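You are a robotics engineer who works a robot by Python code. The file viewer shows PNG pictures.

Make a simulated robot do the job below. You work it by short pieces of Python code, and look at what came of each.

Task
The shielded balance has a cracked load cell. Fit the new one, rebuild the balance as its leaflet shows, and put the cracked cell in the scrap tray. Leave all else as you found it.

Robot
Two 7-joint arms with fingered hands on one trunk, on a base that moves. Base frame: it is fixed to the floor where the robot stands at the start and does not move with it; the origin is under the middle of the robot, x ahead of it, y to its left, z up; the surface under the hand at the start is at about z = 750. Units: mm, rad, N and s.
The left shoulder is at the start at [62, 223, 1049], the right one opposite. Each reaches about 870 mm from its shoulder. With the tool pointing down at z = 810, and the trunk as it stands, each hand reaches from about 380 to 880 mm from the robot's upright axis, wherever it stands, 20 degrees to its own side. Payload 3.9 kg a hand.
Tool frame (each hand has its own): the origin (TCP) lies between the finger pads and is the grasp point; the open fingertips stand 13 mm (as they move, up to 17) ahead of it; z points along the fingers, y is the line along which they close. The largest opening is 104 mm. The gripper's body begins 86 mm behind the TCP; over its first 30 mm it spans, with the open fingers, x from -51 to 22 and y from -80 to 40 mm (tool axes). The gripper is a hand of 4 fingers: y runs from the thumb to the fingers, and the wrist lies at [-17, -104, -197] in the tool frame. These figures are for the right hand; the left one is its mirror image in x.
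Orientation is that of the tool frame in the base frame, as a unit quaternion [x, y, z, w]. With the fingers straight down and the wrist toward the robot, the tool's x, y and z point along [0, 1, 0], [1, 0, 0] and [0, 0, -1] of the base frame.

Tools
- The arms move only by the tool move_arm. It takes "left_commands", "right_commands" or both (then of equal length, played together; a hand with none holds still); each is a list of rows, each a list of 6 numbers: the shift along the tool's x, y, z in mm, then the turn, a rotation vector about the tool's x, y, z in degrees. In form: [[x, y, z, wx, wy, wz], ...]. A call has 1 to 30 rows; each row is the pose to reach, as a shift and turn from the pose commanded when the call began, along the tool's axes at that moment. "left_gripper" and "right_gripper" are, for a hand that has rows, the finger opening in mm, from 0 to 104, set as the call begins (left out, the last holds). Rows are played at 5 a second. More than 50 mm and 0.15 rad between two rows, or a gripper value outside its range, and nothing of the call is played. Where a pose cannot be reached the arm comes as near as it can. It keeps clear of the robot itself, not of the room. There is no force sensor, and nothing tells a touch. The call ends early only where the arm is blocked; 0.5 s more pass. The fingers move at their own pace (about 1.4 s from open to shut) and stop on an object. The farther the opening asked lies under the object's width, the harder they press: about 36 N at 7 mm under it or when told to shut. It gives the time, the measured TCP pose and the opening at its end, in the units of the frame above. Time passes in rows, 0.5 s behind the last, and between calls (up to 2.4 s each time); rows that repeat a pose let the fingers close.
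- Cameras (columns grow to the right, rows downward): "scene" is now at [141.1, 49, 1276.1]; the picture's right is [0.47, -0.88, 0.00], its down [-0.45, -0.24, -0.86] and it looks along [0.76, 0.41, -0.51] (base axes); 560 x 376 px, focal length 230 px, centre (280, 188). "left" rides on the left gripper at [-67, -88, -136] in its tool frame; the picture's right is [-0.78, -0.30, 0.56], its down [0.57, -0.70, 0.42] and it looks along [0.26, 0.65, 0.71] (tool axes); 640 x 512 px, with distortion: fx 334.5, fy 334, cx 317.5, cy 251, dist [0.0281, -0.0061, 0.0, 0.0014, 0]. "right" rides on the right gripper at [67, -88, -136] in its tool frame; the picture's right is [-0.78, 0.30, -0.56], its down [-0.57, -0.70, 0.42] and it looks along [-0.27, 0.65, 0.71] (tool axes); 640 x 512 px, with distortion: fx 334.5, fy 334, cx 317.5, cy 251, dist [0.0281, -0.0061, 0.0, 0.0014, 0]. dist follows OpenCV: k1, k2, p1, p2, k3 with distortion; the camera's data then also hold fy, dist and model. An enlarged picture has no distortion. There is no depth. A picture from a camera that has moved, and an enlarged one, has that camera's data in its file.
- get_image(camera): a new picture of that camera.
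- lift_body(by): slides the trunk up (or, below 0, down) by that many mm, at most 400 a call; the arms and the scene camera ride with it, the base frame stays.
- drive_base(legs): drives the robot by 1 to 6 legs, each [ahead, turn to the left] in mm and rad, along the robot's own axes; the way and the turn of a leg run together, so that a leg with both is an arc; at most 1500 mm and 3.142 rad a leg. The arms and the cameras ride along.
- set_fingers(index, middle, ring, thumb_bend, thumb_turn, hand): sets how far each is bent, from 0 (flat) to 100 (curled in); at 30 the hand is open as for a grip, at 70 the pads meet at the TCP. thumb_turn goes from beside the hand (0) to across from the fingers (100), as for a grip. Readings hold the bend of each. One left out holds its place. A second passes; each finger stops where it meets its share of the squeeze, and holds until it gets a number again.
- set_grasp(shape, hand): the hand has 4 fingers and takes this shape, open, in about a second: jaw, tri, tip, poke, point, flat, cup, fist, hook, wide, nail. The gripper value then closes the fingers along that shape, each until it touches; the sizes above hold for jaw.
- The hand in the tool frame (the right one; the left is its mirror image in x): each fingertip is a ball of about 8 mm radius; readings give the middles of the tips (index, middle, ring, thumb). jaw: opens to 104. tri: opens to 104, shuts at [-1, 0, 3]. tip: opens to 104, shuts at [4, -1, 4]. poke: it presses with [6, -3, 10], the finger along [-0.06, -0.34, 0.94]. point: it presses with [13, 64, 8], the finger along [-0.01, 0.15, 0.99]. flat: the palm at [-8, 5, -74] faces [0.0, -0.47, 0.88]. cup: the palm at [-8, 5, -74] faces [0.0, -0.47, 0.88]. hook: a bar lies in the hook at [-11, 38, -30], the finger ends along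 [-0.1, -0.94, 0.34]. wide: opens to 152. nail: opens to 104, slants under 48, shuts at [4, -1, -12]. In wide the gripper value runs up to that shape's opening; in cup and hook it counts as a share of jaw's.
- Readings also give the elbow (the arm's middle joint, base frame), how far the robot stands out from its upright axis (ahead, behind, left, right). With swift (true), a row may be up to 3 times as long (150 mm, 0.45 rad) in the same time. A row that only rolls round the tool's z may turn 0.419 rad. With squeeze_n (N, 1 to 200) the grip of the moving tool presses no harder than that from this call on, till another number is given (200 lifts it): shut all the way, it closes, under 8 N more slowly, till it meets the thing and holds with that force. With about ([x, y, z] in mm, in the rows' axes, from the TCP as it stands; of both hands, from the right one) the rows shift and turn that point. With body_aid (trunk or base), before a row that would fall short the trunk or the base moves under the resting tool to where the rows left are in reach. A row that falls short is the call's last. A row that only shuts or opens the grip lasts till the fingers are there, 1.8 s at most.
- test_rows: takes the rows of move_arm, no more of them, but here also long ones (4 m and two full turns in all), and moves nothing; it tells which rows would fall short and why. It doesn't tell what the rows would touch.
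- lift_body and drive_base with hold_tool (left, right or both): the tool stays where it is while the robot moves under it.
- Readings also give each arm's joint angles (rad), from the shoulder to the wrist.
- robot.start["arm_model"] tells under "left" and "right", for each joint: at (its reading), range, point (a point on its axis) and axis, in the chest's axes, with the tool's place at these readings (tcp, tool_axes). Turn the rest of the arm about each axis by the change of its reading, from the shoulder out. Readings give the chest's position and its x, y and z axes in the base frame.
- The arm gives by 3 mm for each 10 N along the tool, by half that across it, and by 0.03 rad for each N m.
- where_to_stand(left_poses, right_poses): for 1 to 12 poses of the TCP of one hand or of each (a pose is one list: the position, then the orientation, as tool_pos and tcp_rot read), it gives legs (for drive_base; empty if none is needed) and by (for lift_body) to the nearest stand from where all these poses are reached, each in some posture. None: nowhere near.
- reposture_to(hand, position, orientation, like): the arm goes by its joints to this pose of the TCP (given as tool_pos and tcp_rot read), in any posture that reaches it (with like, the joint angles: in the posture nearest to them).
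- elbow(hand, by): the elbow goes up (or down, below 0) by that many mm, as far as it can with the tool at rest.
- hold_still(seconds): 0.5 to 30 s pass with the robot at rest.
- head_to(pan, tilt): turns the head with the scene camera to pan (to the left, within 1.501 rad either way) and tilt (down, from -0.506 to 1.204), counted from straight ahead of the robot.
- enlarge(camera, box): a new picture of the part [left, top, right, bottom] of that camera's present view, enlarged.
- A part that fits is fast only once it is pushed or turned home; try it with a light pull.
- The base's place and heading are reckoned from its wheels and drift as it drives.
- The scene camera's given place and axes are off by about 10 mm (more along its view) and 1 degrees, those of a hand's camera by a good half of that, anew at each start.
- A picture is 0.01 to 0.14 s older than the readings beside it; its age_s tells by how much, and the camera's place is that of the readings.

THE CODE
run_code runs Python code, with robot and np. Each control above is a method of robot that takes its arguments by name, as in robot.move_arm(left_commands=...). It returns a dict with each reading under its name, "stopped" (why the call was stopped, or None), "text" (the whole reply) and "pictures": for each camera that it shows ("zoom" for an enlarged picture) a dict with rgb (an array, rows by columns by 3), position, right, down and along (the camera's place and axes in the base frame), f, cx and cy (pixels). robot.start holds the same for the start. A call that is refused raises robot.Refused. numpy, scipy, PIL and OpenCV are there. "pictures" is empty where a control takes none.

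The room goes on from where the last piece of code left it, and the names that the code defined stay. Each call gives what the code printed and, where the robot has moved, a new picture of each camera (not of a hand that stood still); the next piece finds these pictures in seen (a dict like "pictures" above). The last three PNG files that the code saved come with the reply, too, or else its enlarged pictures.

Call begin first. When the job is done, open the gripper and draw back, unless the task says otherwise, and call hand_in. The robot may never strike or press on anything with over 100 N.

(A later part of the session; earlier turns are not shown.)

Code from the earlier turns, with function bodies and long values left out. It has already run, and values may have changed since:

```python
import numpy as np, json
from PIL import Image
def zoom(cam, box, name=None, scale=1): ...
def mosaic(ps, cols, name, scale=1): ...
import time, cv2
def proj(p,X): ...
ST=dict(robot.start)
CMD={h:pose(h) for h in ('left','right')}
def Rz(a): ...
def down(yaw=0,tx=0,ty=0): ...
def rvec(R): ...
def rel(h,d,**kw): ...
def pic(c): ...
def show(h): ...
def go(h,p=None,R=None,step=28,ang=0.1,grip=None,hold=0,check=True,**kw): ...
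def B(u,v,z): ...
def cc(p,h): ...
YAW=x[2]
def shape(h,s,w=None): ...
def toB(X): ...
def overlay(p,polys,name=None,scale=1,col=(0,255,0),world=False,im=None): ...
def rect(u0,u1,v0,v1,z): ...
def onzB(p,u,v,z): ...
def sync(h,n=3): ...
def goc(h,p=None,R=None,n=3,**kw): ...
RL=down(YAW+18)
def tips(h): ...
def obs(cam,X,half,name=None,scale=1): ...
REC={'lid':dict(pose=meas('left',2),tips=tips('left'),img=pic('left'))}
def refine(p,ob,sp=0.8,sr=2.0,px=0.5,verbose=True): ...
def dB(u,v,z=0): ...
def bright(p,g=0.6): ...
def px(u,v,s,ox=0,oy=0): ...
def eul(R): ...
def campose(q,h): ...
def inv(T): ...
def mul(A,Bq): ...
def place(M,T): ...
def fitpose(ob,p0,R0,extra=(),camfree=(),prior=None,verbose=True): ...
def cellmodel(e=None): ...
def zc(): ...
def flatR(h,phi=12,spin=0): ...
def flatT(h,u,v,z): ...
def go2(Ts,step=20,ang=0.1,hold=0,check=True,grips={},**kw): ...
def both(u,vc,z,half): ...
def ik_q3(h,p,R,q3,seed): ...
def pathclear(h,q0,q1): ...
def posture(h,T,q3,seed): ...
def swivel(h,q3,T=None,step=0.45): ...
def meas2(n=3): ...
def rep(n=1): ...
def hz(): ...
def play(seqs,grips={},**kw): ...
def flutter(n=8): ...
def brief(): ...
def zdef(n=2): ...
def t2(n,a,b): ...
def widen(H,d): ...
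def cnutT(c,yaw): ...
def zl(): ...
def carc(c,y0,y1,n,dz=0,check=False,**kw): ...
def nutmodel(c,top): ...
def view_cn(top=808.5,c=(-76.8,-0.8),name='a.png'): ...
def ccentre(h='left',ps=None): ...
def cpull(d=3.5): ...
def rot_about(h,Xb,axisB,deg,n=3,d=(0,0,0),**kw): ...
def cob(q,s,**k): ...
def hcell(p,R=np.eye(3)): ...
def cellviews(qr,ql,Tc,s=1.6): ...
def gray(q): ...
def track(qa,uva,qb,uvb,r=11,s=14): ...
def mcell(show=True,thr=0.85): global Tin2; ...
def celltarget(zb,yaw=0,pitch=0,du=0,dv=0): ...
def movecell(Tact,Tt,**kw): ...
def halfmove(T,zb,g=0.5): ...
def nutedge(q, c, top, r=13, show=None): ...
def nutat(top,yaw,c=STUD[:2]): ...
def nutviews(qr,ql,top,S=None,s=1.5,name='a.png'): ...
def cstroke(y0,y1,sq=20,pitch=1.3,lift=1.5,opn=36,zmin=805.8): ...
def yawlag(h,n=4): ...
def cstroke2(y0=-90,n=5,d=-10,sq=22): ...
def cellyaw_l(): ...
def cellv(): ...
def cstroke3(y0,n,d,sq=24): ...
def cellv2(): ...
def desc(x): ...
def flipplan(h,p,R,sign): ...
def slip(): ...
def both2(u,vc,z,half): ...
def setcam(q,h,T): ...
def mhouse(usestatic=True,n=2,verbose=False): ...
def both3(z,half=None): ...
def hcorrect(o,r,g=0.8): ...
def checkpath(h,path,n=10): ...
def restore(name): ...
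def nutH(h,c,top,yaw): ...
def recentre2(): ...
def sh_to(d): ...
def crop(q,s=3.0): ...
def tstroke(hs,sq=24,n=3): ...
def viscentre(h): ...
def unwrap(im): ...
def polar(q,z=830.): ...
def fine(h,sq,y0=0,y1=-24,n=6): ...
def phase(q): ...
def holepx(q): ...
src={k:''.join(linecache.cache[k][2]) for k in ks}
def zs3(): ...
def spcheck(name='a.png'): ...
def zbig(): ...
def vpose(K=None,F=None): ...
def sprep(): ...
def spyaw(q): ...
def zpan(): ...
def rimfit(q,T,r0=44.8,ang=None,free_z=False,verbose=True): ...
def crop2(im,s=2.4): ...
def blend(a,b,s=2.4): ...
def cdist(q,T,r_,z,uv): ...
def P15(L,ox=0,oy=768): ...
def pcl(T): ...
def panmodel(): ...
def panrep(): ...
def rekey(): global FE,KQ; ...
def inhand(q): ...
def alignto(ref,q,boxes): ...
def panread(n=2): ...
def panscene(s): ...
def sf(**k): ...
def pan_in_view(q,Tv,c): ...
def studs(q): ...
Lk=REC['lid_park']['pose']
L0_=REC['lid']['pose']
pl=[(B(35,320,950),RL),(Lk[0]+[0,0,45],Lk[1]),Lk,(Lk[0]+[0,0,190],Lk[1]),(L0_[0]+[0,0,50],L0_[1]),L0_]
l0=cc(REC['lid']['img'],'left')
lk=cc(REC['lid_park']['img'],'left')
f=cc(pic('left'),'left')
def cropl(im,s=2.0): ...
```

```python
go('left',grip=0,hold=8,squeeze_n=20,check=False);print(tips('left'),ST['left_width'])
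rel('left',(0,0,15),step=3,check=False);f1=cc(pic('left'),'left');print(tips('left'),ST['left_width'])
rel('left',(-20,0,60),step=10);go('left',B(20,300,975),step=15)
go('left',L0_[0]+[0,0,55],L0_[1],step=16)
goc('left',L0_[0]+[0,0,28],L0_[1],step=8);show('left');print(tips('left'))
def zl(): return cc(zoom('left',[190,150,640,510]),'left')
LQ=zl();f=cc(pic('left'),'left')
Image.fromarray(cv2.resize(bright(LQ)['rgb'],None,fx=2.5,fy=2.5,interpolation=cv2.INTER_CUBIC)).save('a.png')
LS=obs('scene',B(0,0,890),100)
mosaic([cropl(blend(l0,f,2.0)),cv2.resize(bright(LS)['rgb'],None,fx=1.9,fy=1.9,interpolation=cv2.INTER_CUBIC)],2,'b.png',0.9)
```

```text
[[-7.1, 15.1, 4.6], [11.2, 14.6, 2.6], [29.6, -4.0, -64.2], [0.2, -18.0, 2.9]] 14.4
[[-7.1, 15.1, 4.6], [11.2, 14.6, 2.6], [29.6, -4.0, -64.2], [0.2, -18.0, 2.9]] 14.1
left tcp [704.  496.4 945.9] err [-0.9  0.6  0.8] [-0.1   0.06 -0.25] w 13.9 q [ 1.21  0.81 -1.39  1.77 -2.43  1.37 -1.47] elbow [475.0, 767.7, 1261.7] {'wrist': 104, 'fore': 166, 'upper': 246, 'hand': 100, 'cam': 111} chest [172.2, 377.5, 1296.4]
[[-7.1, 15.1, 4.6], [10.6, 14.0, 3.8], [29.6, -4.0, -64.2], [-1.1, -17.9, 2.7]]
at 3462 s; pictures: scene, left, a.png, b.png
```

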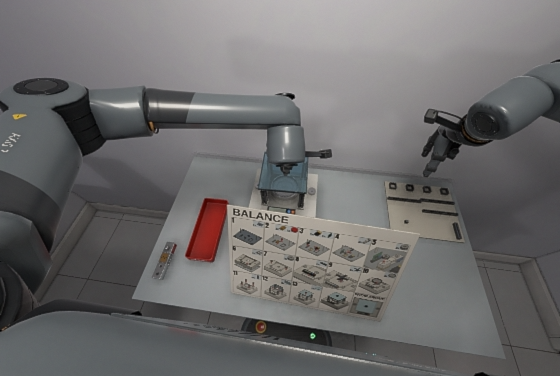

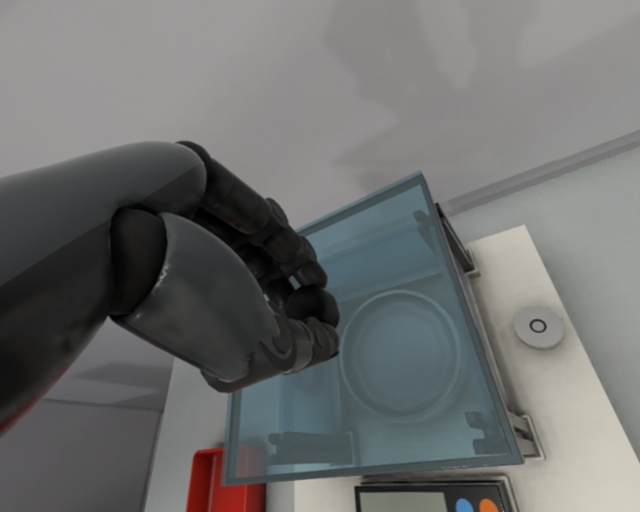

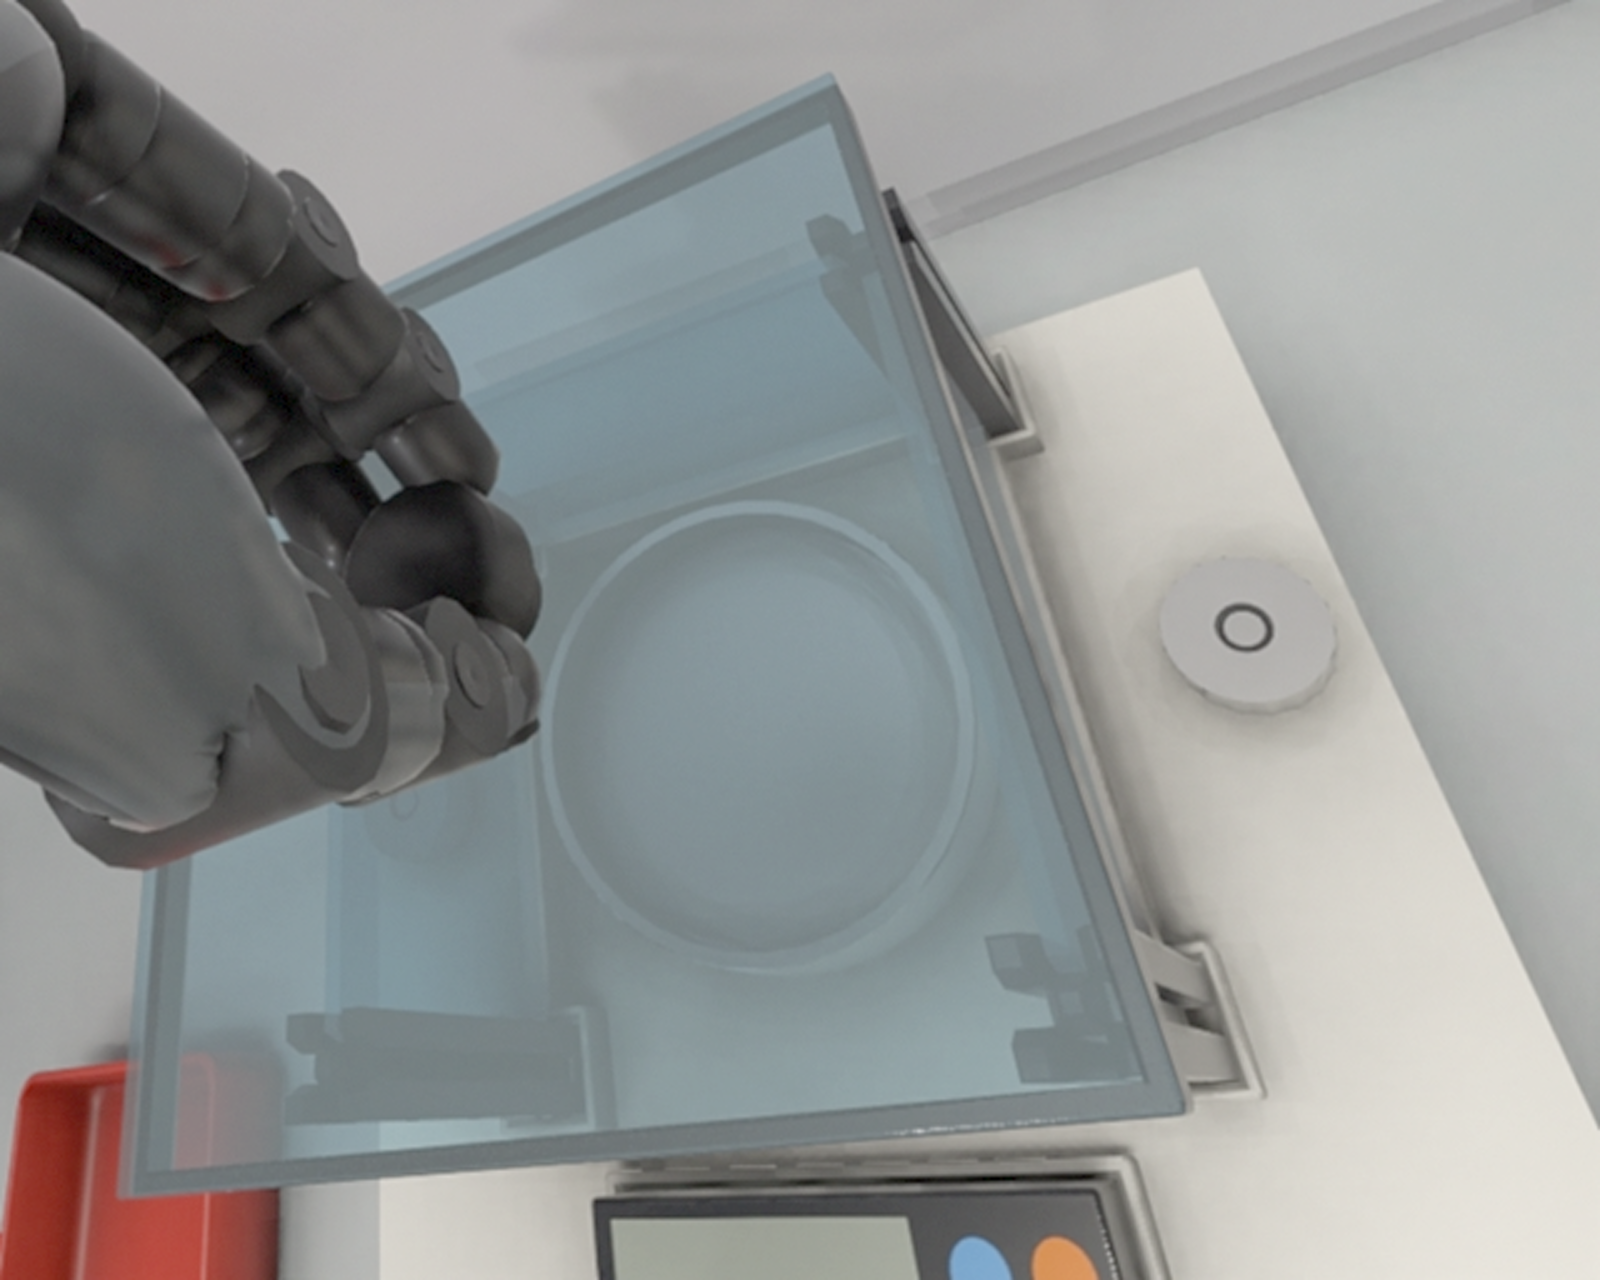

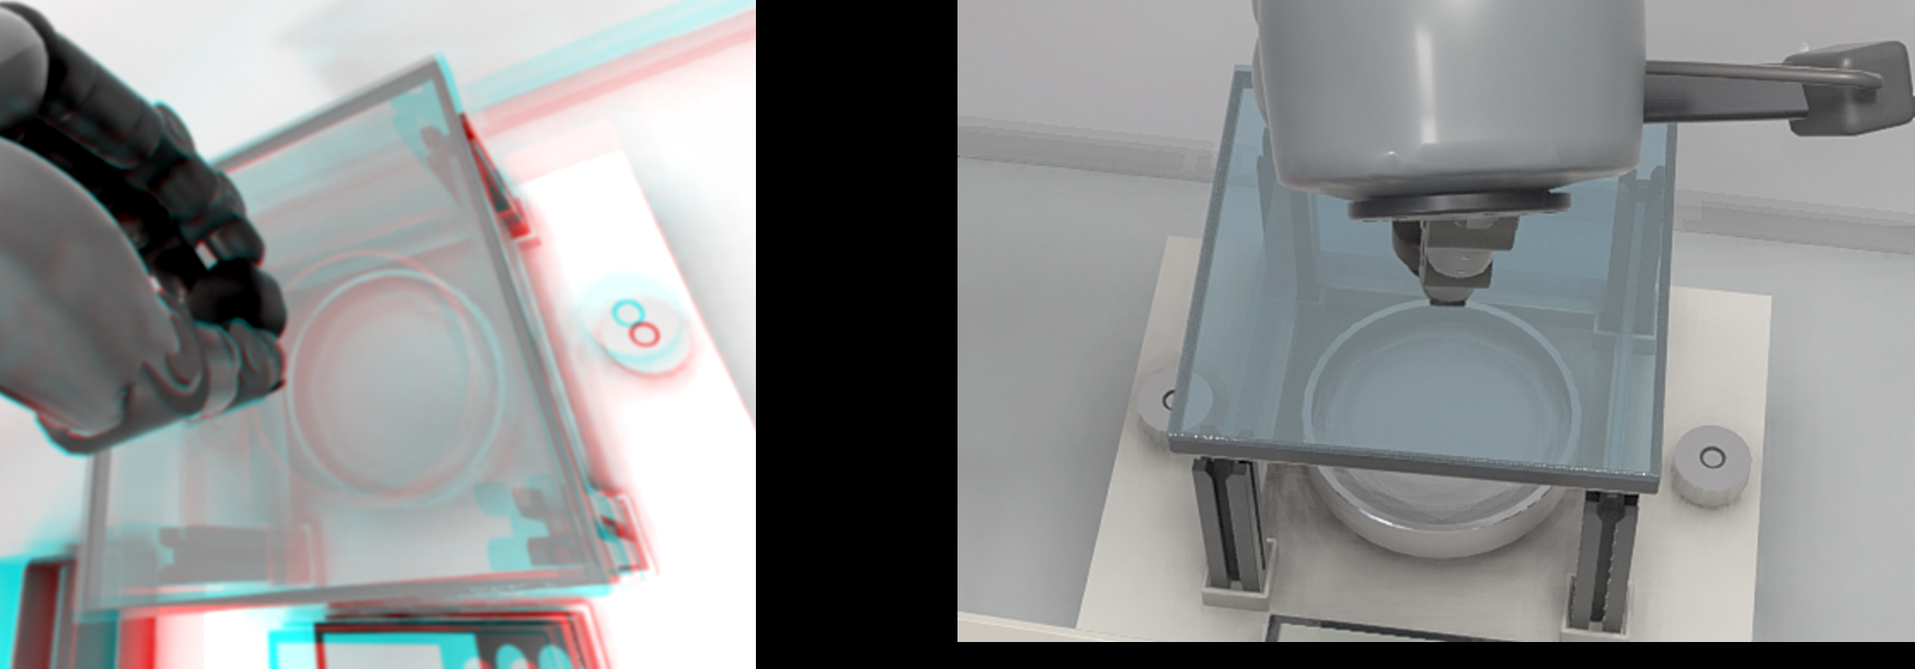

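```python
def patch(q,uv,r=14,s=10):
    im=cv2.getRectSubPix(bright(q)['rgb'],(2*r+1,2*r+1),tuple(map(float,uv)));im=cv2.resize(im,None,fx=s,fy=s,interpolation=cv2.INTER_CUBIC)
    im=cv2.normalize(im,None,0,255,cv2.NORM_MINMAX);c=int((r+0.5)*s-0.5);cv2.drawMarker(im,(c,c),(255,0,0),cv2.MARKER_CROSS,16,1);return im
A0=dict(lBR=(425.3,169),lFR=(516.5,468),lFL=(220,477),nut=(529,313),hBR=(517.5,207.5),dsp=(329,490))
A1={k:px(*v,2.5) for k,v in dict(lBR=(832,72),lFR=(1186,1114),lFL=(120,1197),nut=(1244,627),hBR=(1198,268),dsp=(593,1199)).items()}
mosaic([patch(l0,v) for v in A0.values()]+[patch(LQ,v,20,7) for v in A1.values()],6,'a.png')
```

```text
at 3462 s; pictures: a.png
```

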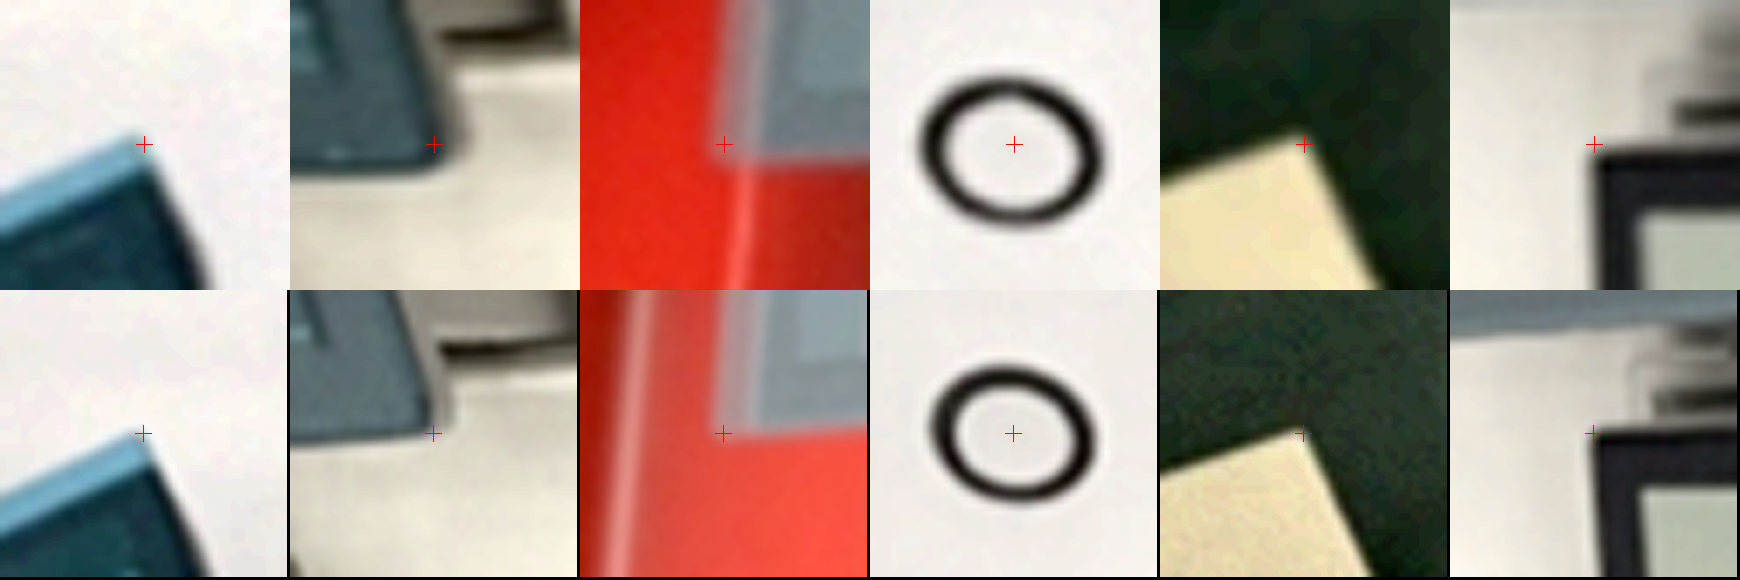

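```python
C0=dict(lBR=(-.55,-1.35),lFR=(1.35,2.75),lFL=(-1.45,2.35),nut=(-.25,.75),hBR=(0,-1.55),dsp=(-.35,.85));C1=dict(lBR=(-.6,-.7),lFR=(.15,.4),lFL=(-1.6,.7),nut=(0,.3),hBR=(0,-1.1),dsp=(-.3,-.3))
U0={k:np.array(A0[k])+C0[k] for k in A0};U1={k:A1[k]+C1[k] for k in A1}
l0r=refine(l0,[((0,-90,830),U0['nut']),((78,-108,815),U0['hBR'])],sp=0.8,sr=1.5,px=1.)
ZZ=dict(lBR=897.6,lFR=897.6,lFL=897.6,nut=830,hBR=815,dsp=837);X0={k:onzB(l0r,*U0[k],ZZ[k]) for k in U0};print({k:v.round(1) for k,v in X0.items()})
LC=(X0['lBR']+X0['lFL'])/2;print('lid centre',LC)
LQr=refine(LQ,[(X0[k],U1[k]) for k in('nut','hBR','dsp')],sp=1.0,sr=2.,px=0.5)
LID_IN0=mul(inv(campose(l0r,'left')),(B(*LC),Rz(YAW)));Tp_=mul(campose(LQr,'left'),LID_IN0);kn=Tp_[0]+Tp_[1]@[0,0,16]
p_,R_,_=fitpose([(LQr,X0[k]-LC,U1[k]) for k in('lBR','lFR','lFL')],*Tp_,prior=lambda p,R,e:(p+R@[0,0,16]-kn)/1.0)
print('pred',toB(Tp_[0]),eul(Tp_[1]),'fit',toB(p_),eul(R_))
LID_IN=mul(inv(campose(LQr,'left')),(p_,R_))
def lidmodel(): return [rect(-69.5,69.5,-69.5,69.5,0),rect(-69.5,69.5,-69.5,69.5,-8)]
LSr=studs(LS)
mosaic([overlay(bright(x),place(lidmodel(),(p_,R_)),world=True,scale=1.5) for x in (LQr,LSr)],2,'a.png')
```

```text
refine [-0.28 -0.22  0.4   0.11 -0.31  0.  ] res 0.75
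{'lBR': array([ 69.8, -69.7, 897.6]), 'lFR': array([-71. , -70.1, 897.6]), 'lFL': array([-71.3,  71.1, 897.6]), 'nut': array([ -0.4, -90. , 830. ]), 'hBR': array([  78.5, -108.1,  815. ]), 'dsp': array([-79.8,  42.7, 837. ])}
lid centre [ -0.75   0.69 897.6 ]
refine [ 0.94  0.46 -0.8  -1.2   0.94 -0.92] res 0.99
res [0.2 0.1 0.1] extra []
pred [ -1.45   2.42 925.7 ] [-0.06  0.08 -0.05] fit [ -2.05   2.78 925.15] [1.85 0.42 0.45]
at 3462 s; pictures: a.png
```

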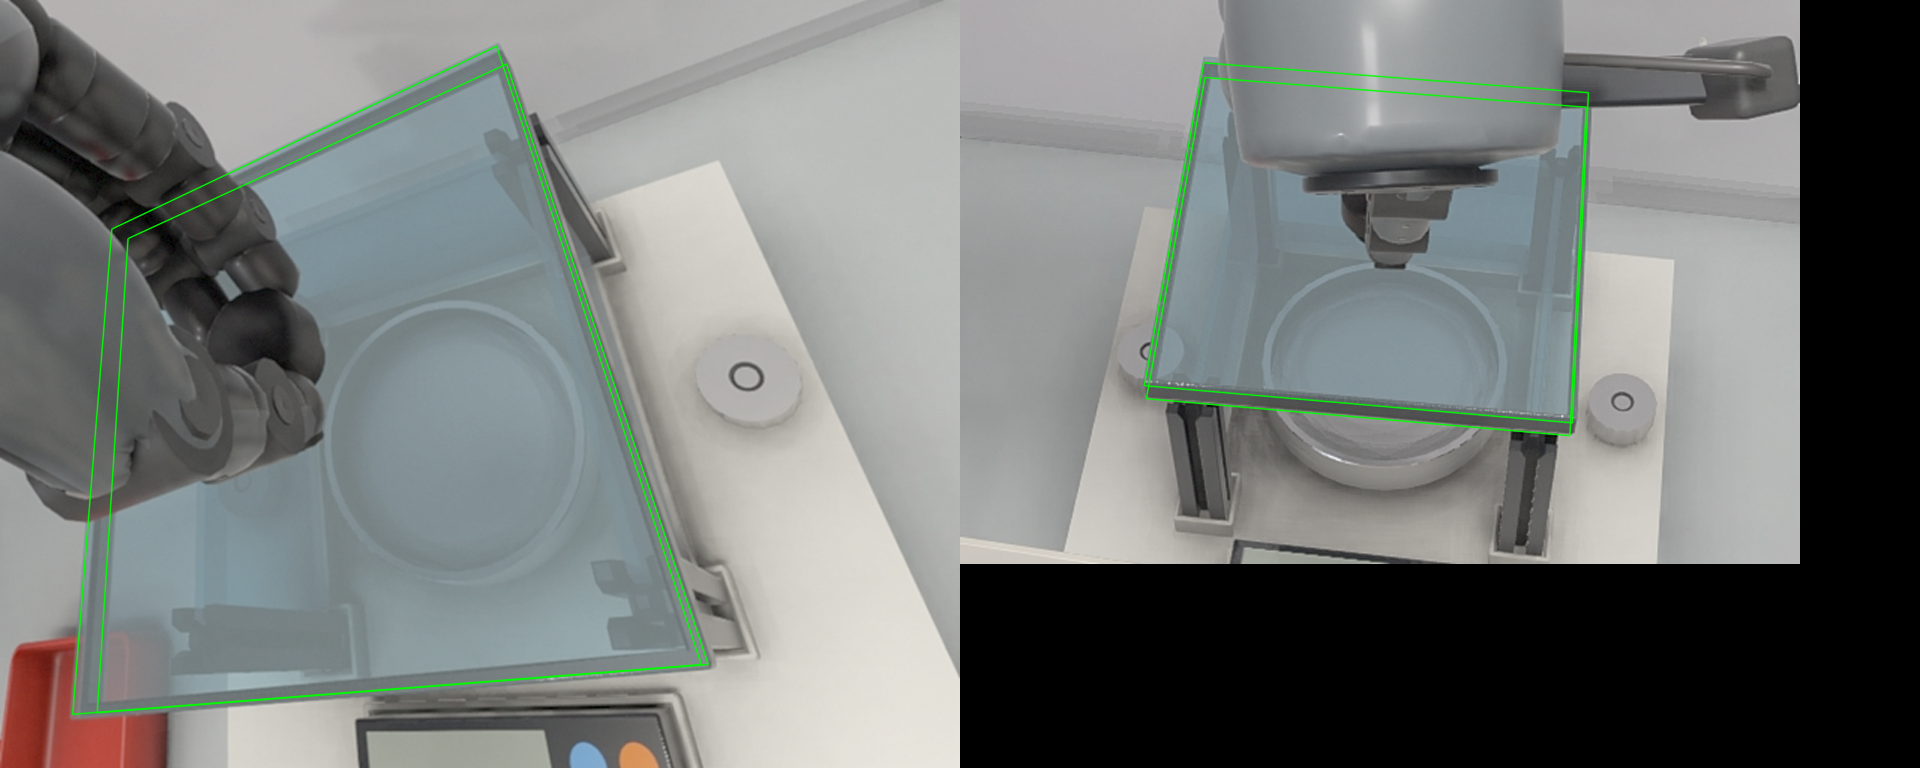

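```python
KL_=dict(q=LQ,st={k:U1[k] for k in('nut','hBR','dsp')},lid={k:U1[k] for k in('lBR','lFR','lFL')})
def lidrep(update=True):
    global LID_IN
    q=zl();st=[];new={}
    for k,uv in KL_['st'].items():
        pr=proj(q,B(*X0[k]))[0]
        if not(8<pr[0]<632 and 8<pr[1]<504): continue
        u,sc=track(KL_['q'],uv,q,pr,r=9,s=10)
        if sc>0.8: st.append((X0[k],u));new[k]=u
    qr=refine(q,st,sp=1.0,sr=2.,px=0.5,verbose=False);Tp_=mul(campose(qr,'left'),LID_IN);ob=[];sh=[]
    for k,uv in KL_['lid'].items():
        u,sc=track(LQ,uv,q,uv,r=7,s=8);sh.append((u-uv).round(1).tolist()+[round(sc,2)])
    print('cmd z',round(CMD['left'][0][2],1),'lid',toB(Tp_[0]).round(2),eul(Tp_[1]).round(2),len(st),sh)
    return Tp_,qr
def lidto(T,z,du=0,dv=0,gain=1.,**kw):
    Tt=(B(-0.5+du,0.4+dv,z),Rz(YAW));D=mul(Tt,inv(T));C=mul(D,CMD['left'])
    return go('left',*C,check=False,hold=1,**kw)
T,qr=lidrep();lidto(T,915,step=4,ang=0.02)
T,qr=lidrep();lidto(T,908,step=3,ang=0.02)
T,qr=lidrep();lidto(T,905,step=3,ang=0.02)
T,qr=lidrep();s=studs(obs('scene',B(0,0,890),90))
mosaic([overlay(bright(x),place(lidmodel(),T)[:1],world=True,scale=1.5) for x in (qr,s)],2,'a.png')
```

```text
cmd z 945.1 lid [ -2.08   2.77 925.2 ] [1.86 0.41 0.45] 3 [[0.1, 0.1, 1.0], [-0.1, 0.1, 1.0], [-0.1, -0.1, 1.0]]
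cmd z 934.9 lid [  0.3    0.47 915.63] [ 0.08  0.05 -0.09] 3 [[0.1, 0.2, 1.0], [-0.4, 0.6, 0.98], [-0.3, -0.3, 1.0]]
cmd z 927.3 lid [ -0.57   0.87 907.55] [ 0.13  0.11 -0.2 ] 3 [[3.6, 0.3, 0.99], [-4.8, 7.7, 0.99], [-1.7, -4.5, 0.99]]
cmd z 924.7 lid [ -0.71  -0.7  905.55] [ 0.15  0.1  -0.04] 3 [[3.8, 1.0, 0.99], [-4.9, 7.8, 0.99], [-2.0, -4.7, 0.99]]
at 3465 s; pictures: scene, left, a.png
```

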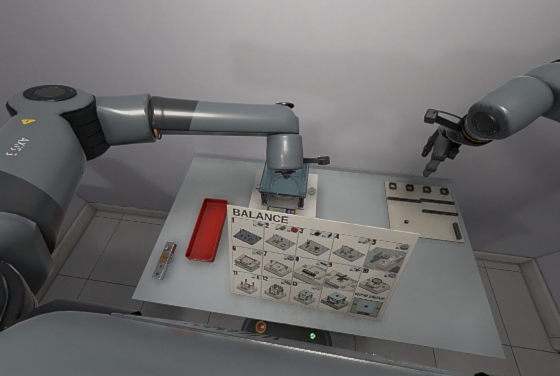

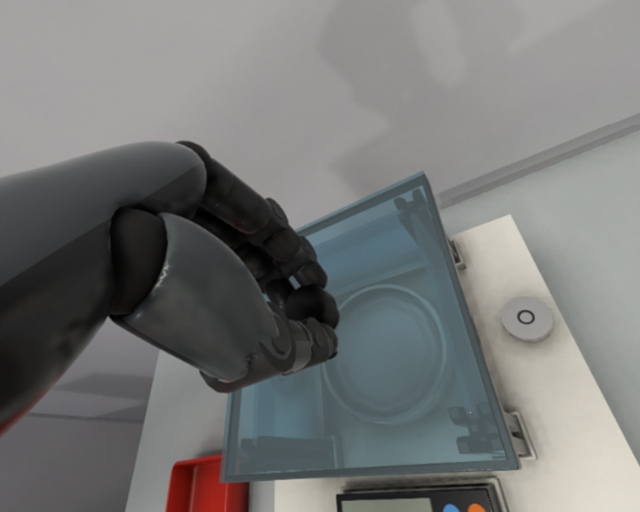

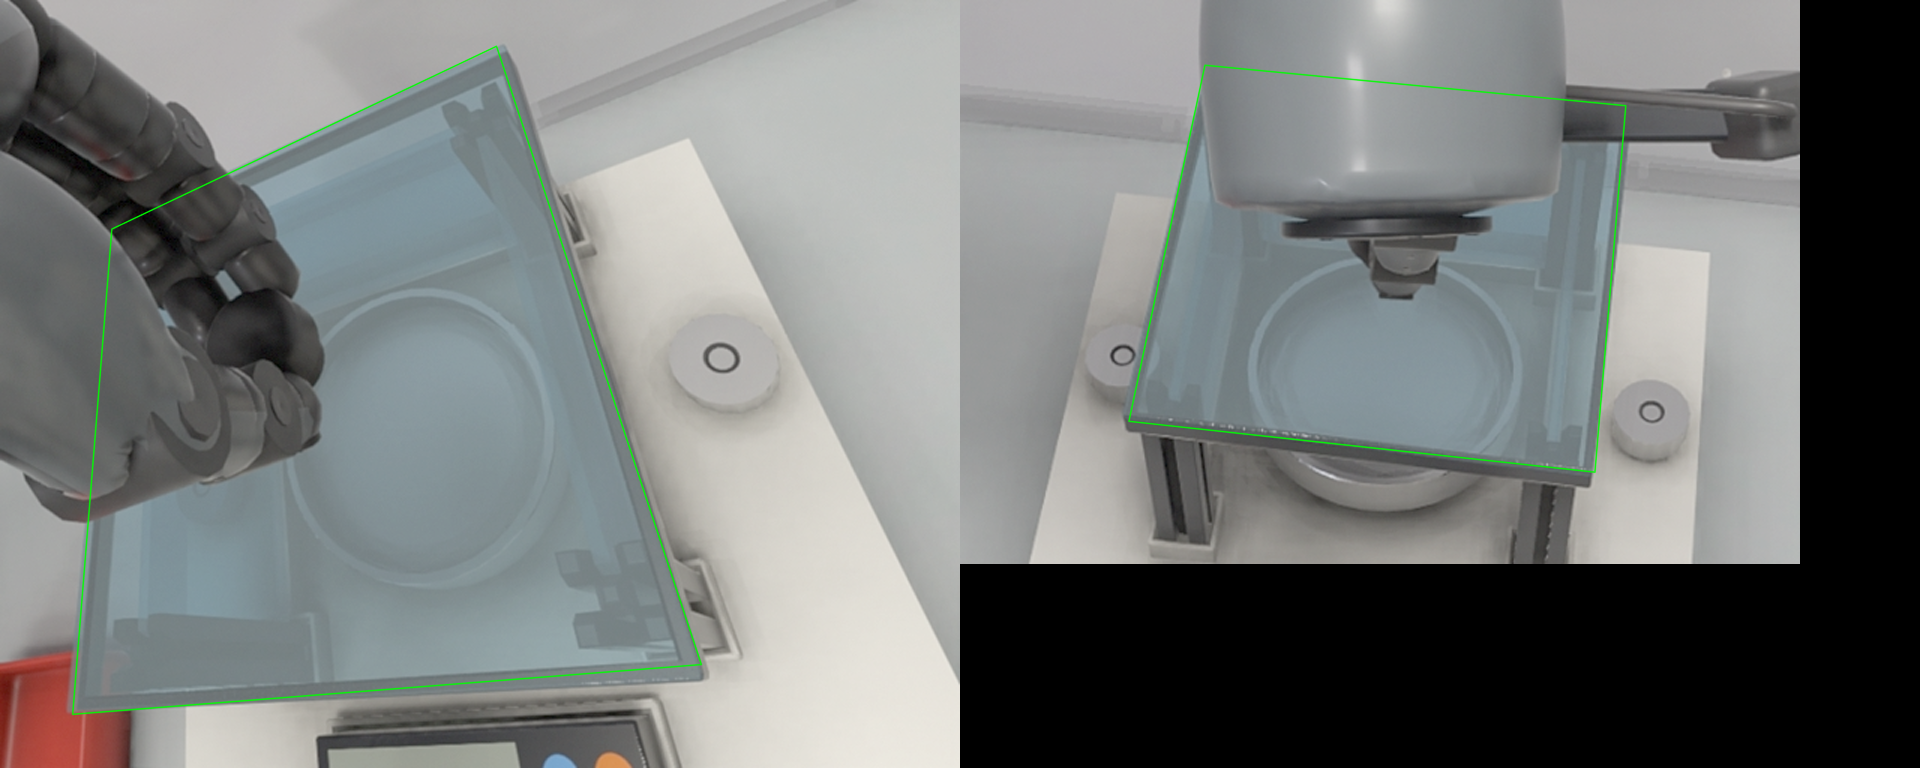

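```python
def lidrep():
    global LID_IN
    q=zl();st=[]
    for k,uv in KL_['st'].items():
        pr=proj(q,B(*X0[k]))[0]
        if not(8<pr[0]<632 and 8<pr[1]<504): continue
        u,sc=track(KL_['q'],uv,q,pr,r=9,s=10)
        if sc>0.8: st.append((X0[k],u))
    qr=refine(q,st,sp=1.0,sr=2.,px=0.5,verbose=False);Tp_=mul(campose(qr,'left'),LID_IN);ob=[];scs=[]
    for k,uv in KL_['lid'].items():
        X=X0[k]-LC;u,sc=track(LQ,uv,qr,proj(qr,Tp_[0]+Tp_[1]@X)[0],r=6,s=12);scs.append(round(sc,2))
        if sc>0.75: ob.append((qr,X,u))
    kn=Tp_[0]+Tp_[1]@[0,0,16]
    p_,R_,_=fitpose(ob,*Tp_,prior=lambda p,R,e:np.r_[(p+R@[0,0,16]-kn)/0.7,rvec(R@Tp_[1].T)*10],verbose=False)
    LID_IN=mul(inv(campose(qr,'left')),(p_,R_))
    print('cmd z',round(CMD['left'][0][2],1),'lid',toB(p_).round(2),eul(R_).round(2),len(st),scs,ST['left_width'])
    return (p_,R_),qr
T,qr=lidrep()
for i in range(3):
    lidto(T,905.5,step=2,ang=0.004);T,qr=lidrep()
    if abs(eul(T[1])[0])<0.3 and np.abs(toB(T[0])[:2]-[-.5,.4]).max()<0.7: break
s=studs(obs('scene',B(0,0,890),90))
mosaic([overlay(bright(x),place(lidmodel(),T)[:1],world=True,scale=1.5) for x in (qr,s)],2,'a.png')
```

```text
cmd z 924.7 lid [ -0.72  -0.46 905.37] [-1.03 -0.18  0.04] 3 [0.99, 0.99, 0.99] 14.0
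cmd z 924.9 lid [ -0.81   1.54 904.55] [-0.2  -0.31  0.18] 3 [0.99, 0.99, 0.99] 13.6
cmd z 925.8 lid [ -0.22   0.27 905.26] [-0.22 -0.35  0.26] 3 [0.99, 1.0, 0.99] 13.6
at 3467 s; pictures: scene, a.png
```

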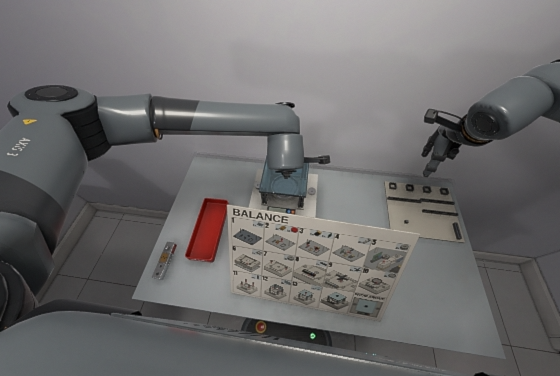

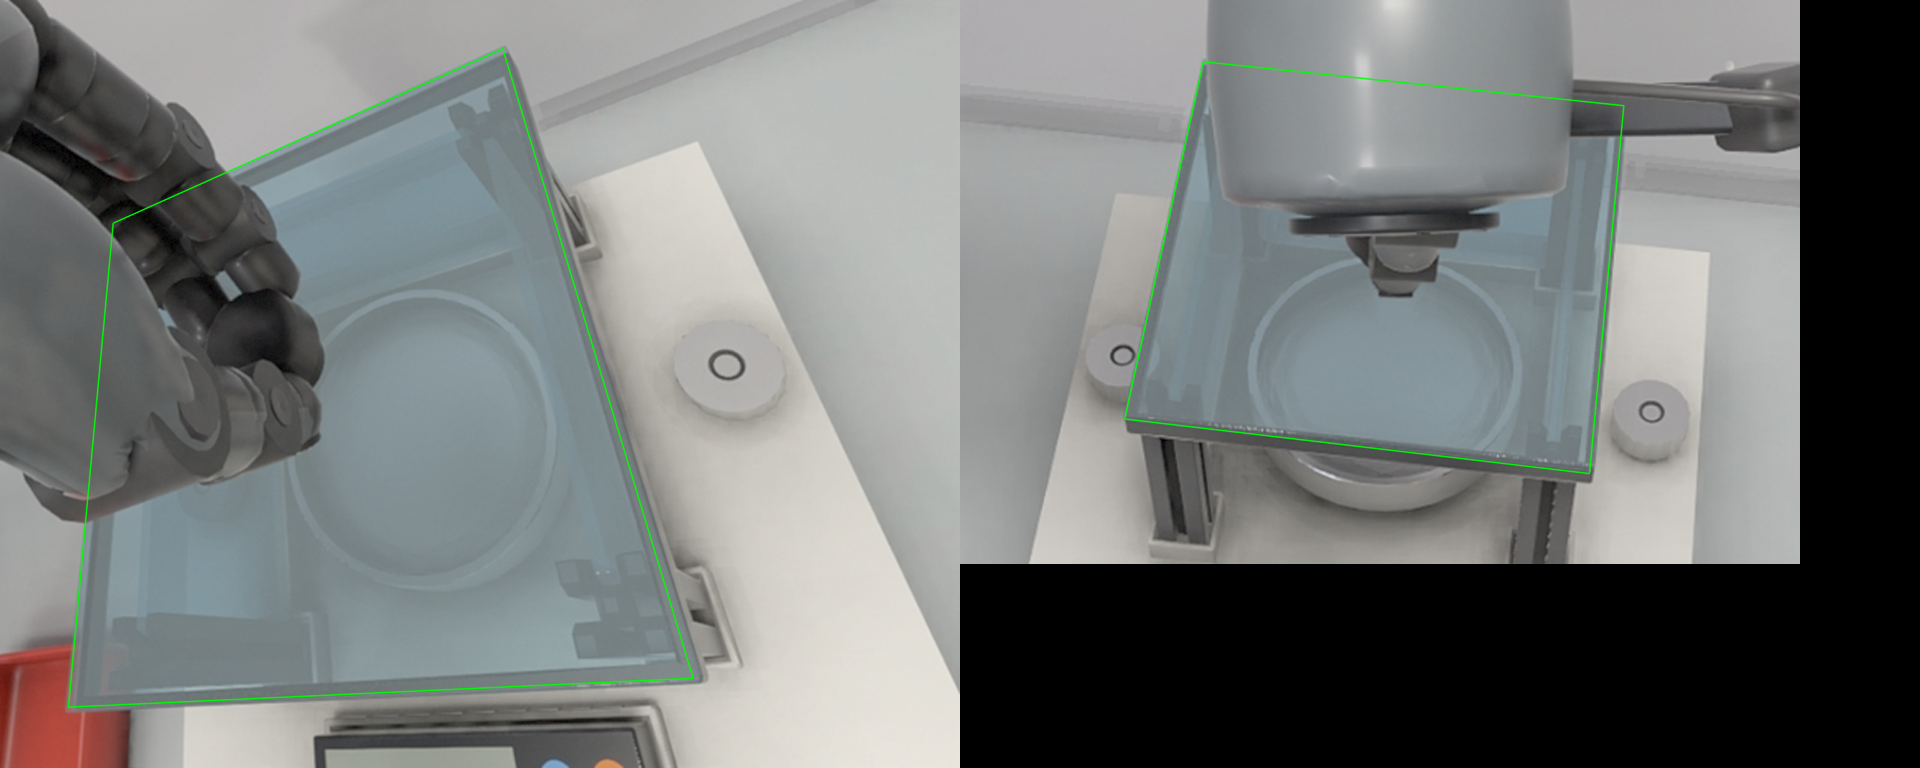

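```python
z0=toB(T[0])[2]-CMD['left'][0][2]
for i in range(8):
    c=toB(T[0]);d=np.clip((np.array([-.5,.4])-c[:2])*0.4,-.4,.4)
    rel('left',dB(d[0],d[1],-1.5),check=False,hold=1);T,qr=lidrep()
    if toB(T[0])[2]-CMD['left'][0][2]-z0>1.6 or CMD['left'][0][2]<915.5: break
s=studs(obs('scene',B(0,0,890),90));f=cc(pic('left'),'left')
mosaic([cropl(blend(l0,f,2.0)),cv2.resize(bright(s)['rgb'],None,fx=1.9,fy=1.9,interpolation=cv2.INTER_CUBIC)],2,'a.png',0.9)
```

```text
cmd z 924.3 lid [  0.26   0.29 904.12] [-0.21 -0.39  0.3 ] 3 [0.99, 0.99, 0.99] 13.6
cmd z 922.8 lid [  0.68   0.22 903.5 ] [-0.16 -0.27  0.31] 3 [0.99, 0.99, 0.99] 13.6
cmd z 921.3 lid [ -0.05   0.39 900.78] [ 0.   -0.29  0.84] 3 [0.99, 1.0, 0.98] 13.6
cmd z 919.8 lid [  0.12   0.45 899.41] [-0.01 -0.09  1.02] 3 [1.0, 1.0, 0.92] 13.6
cmd z 918.3 lid [ -0.5    0.27 898.56] [-0.   -0.31  0.79] 3 [0.99, 1.0, 0.87] 13.6
cmd z 916.8 lid [ -0.62   0.53 897.41] [-0.12 -1.33  0.91] 3 [0.99, 0.99, 0.86] 13.6
cmd z 915.3 lid [ -0.62   0.54 897.34] [-0.12 -1.28  0.88] 3 [0.99, 1.0, 0.85] 13.9
at 3471 s; pictures: scene, left, a.png
```

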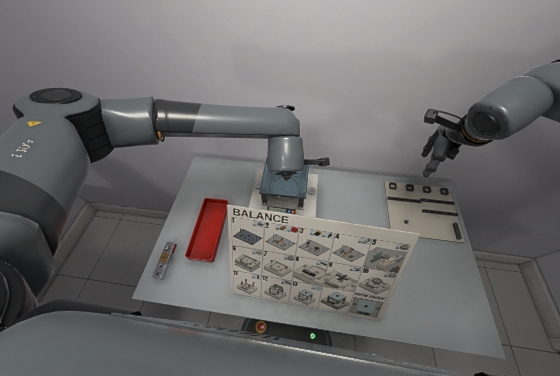

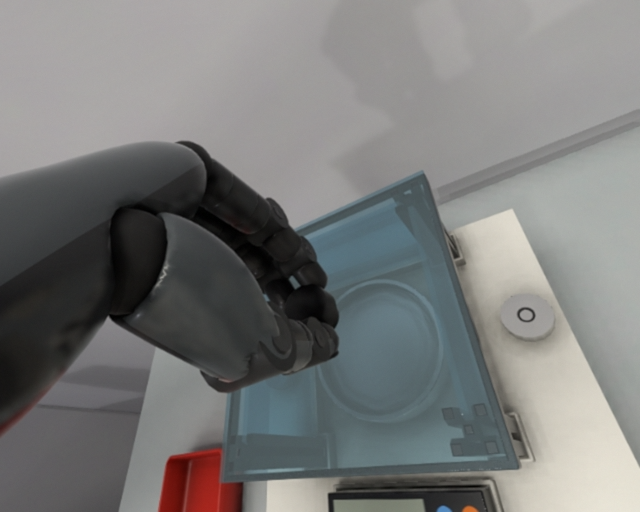

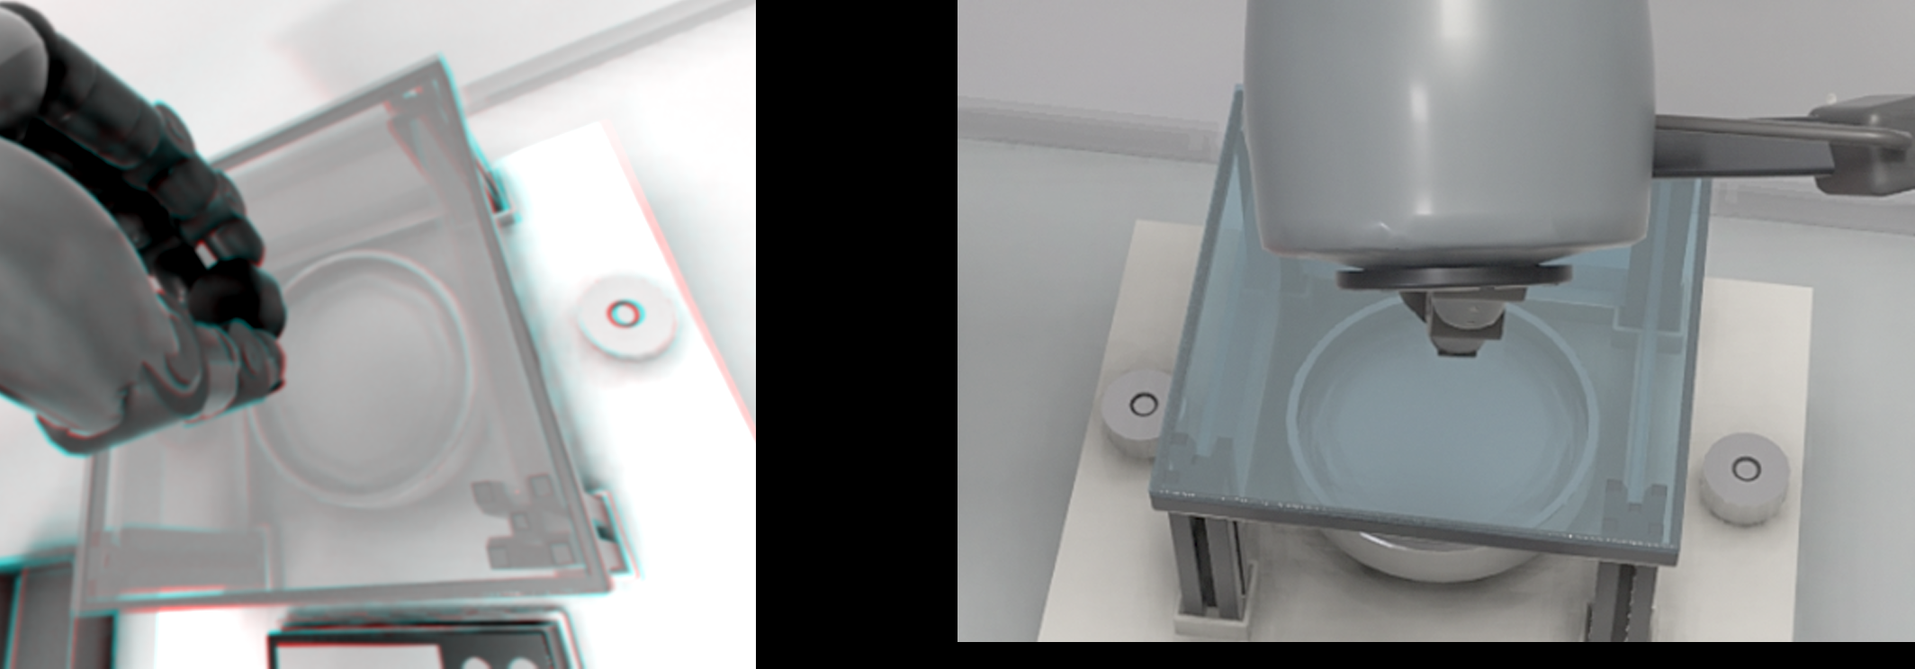

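```python
rel('left',(0,0,1.8),check=False)
go('left',grip=50,hold=6,check=False)
T,qr=lidrep()
go('left',*L0_,step=2,check=False);sync('left',3);go('left',*L0_,check=False,hold=1)
f=cc(pic('left'),'left');print(alignto(l0,f,[U0[k] for k in U0]))
rel('left',(0,0,25),step=6,check=False);rel('left',(0,0,60),step=15);go('left',B(-10,270,1100),down(YAW+10),step=20);show('left')
s=studs(obs('scene',B(0,0,870),100))
Image.fromarray(overlay(bright(s),place([rect(-70.5,70.5,-70.5,70.5,0)],(B(*LC),Rz(YAW))),world=True,scale=3)).save('b.png')
mosaic([cv2.resize(cropl(blend(l0,f,2.0)),None,fx=1.6,fy=1.6,interpolation=cv2.INTER_CUBIC)],1,'a.png')
```

```text
cmd z 917.1 lid [ -0.71   0.86 897.43] [-0.16 -3.35  2.59] 3 [0.99, 1.0, 0.87] 50.9
[([2.8, -2.7], 1.0), ([4.5, -2.7], 0.98), ([1.3, -2.2], 0.99), ([3.3, -1.2], 0.97), ([1.6, -1.6], 1.0), ([1.0, -1.3], 0.99)]
left tcp [ 663.9  763.4 1099.6] err [-2.45  0.91 -0.4 ] [-0.11 -0.34  0.21] w 50.9 q [ 1.18  1.81 -1.26  2.   -1.84  0.88 -2.29] elbow [255.5, 883.9, 1383.5] {'wrist': 280, 'fore': 348, 'upper': 345, 'hand': 250, 'cam': 232} chest [171.8, 377.6, 1296.4]
at 3482 s; pictures: scene, left, b.png, a.png
```

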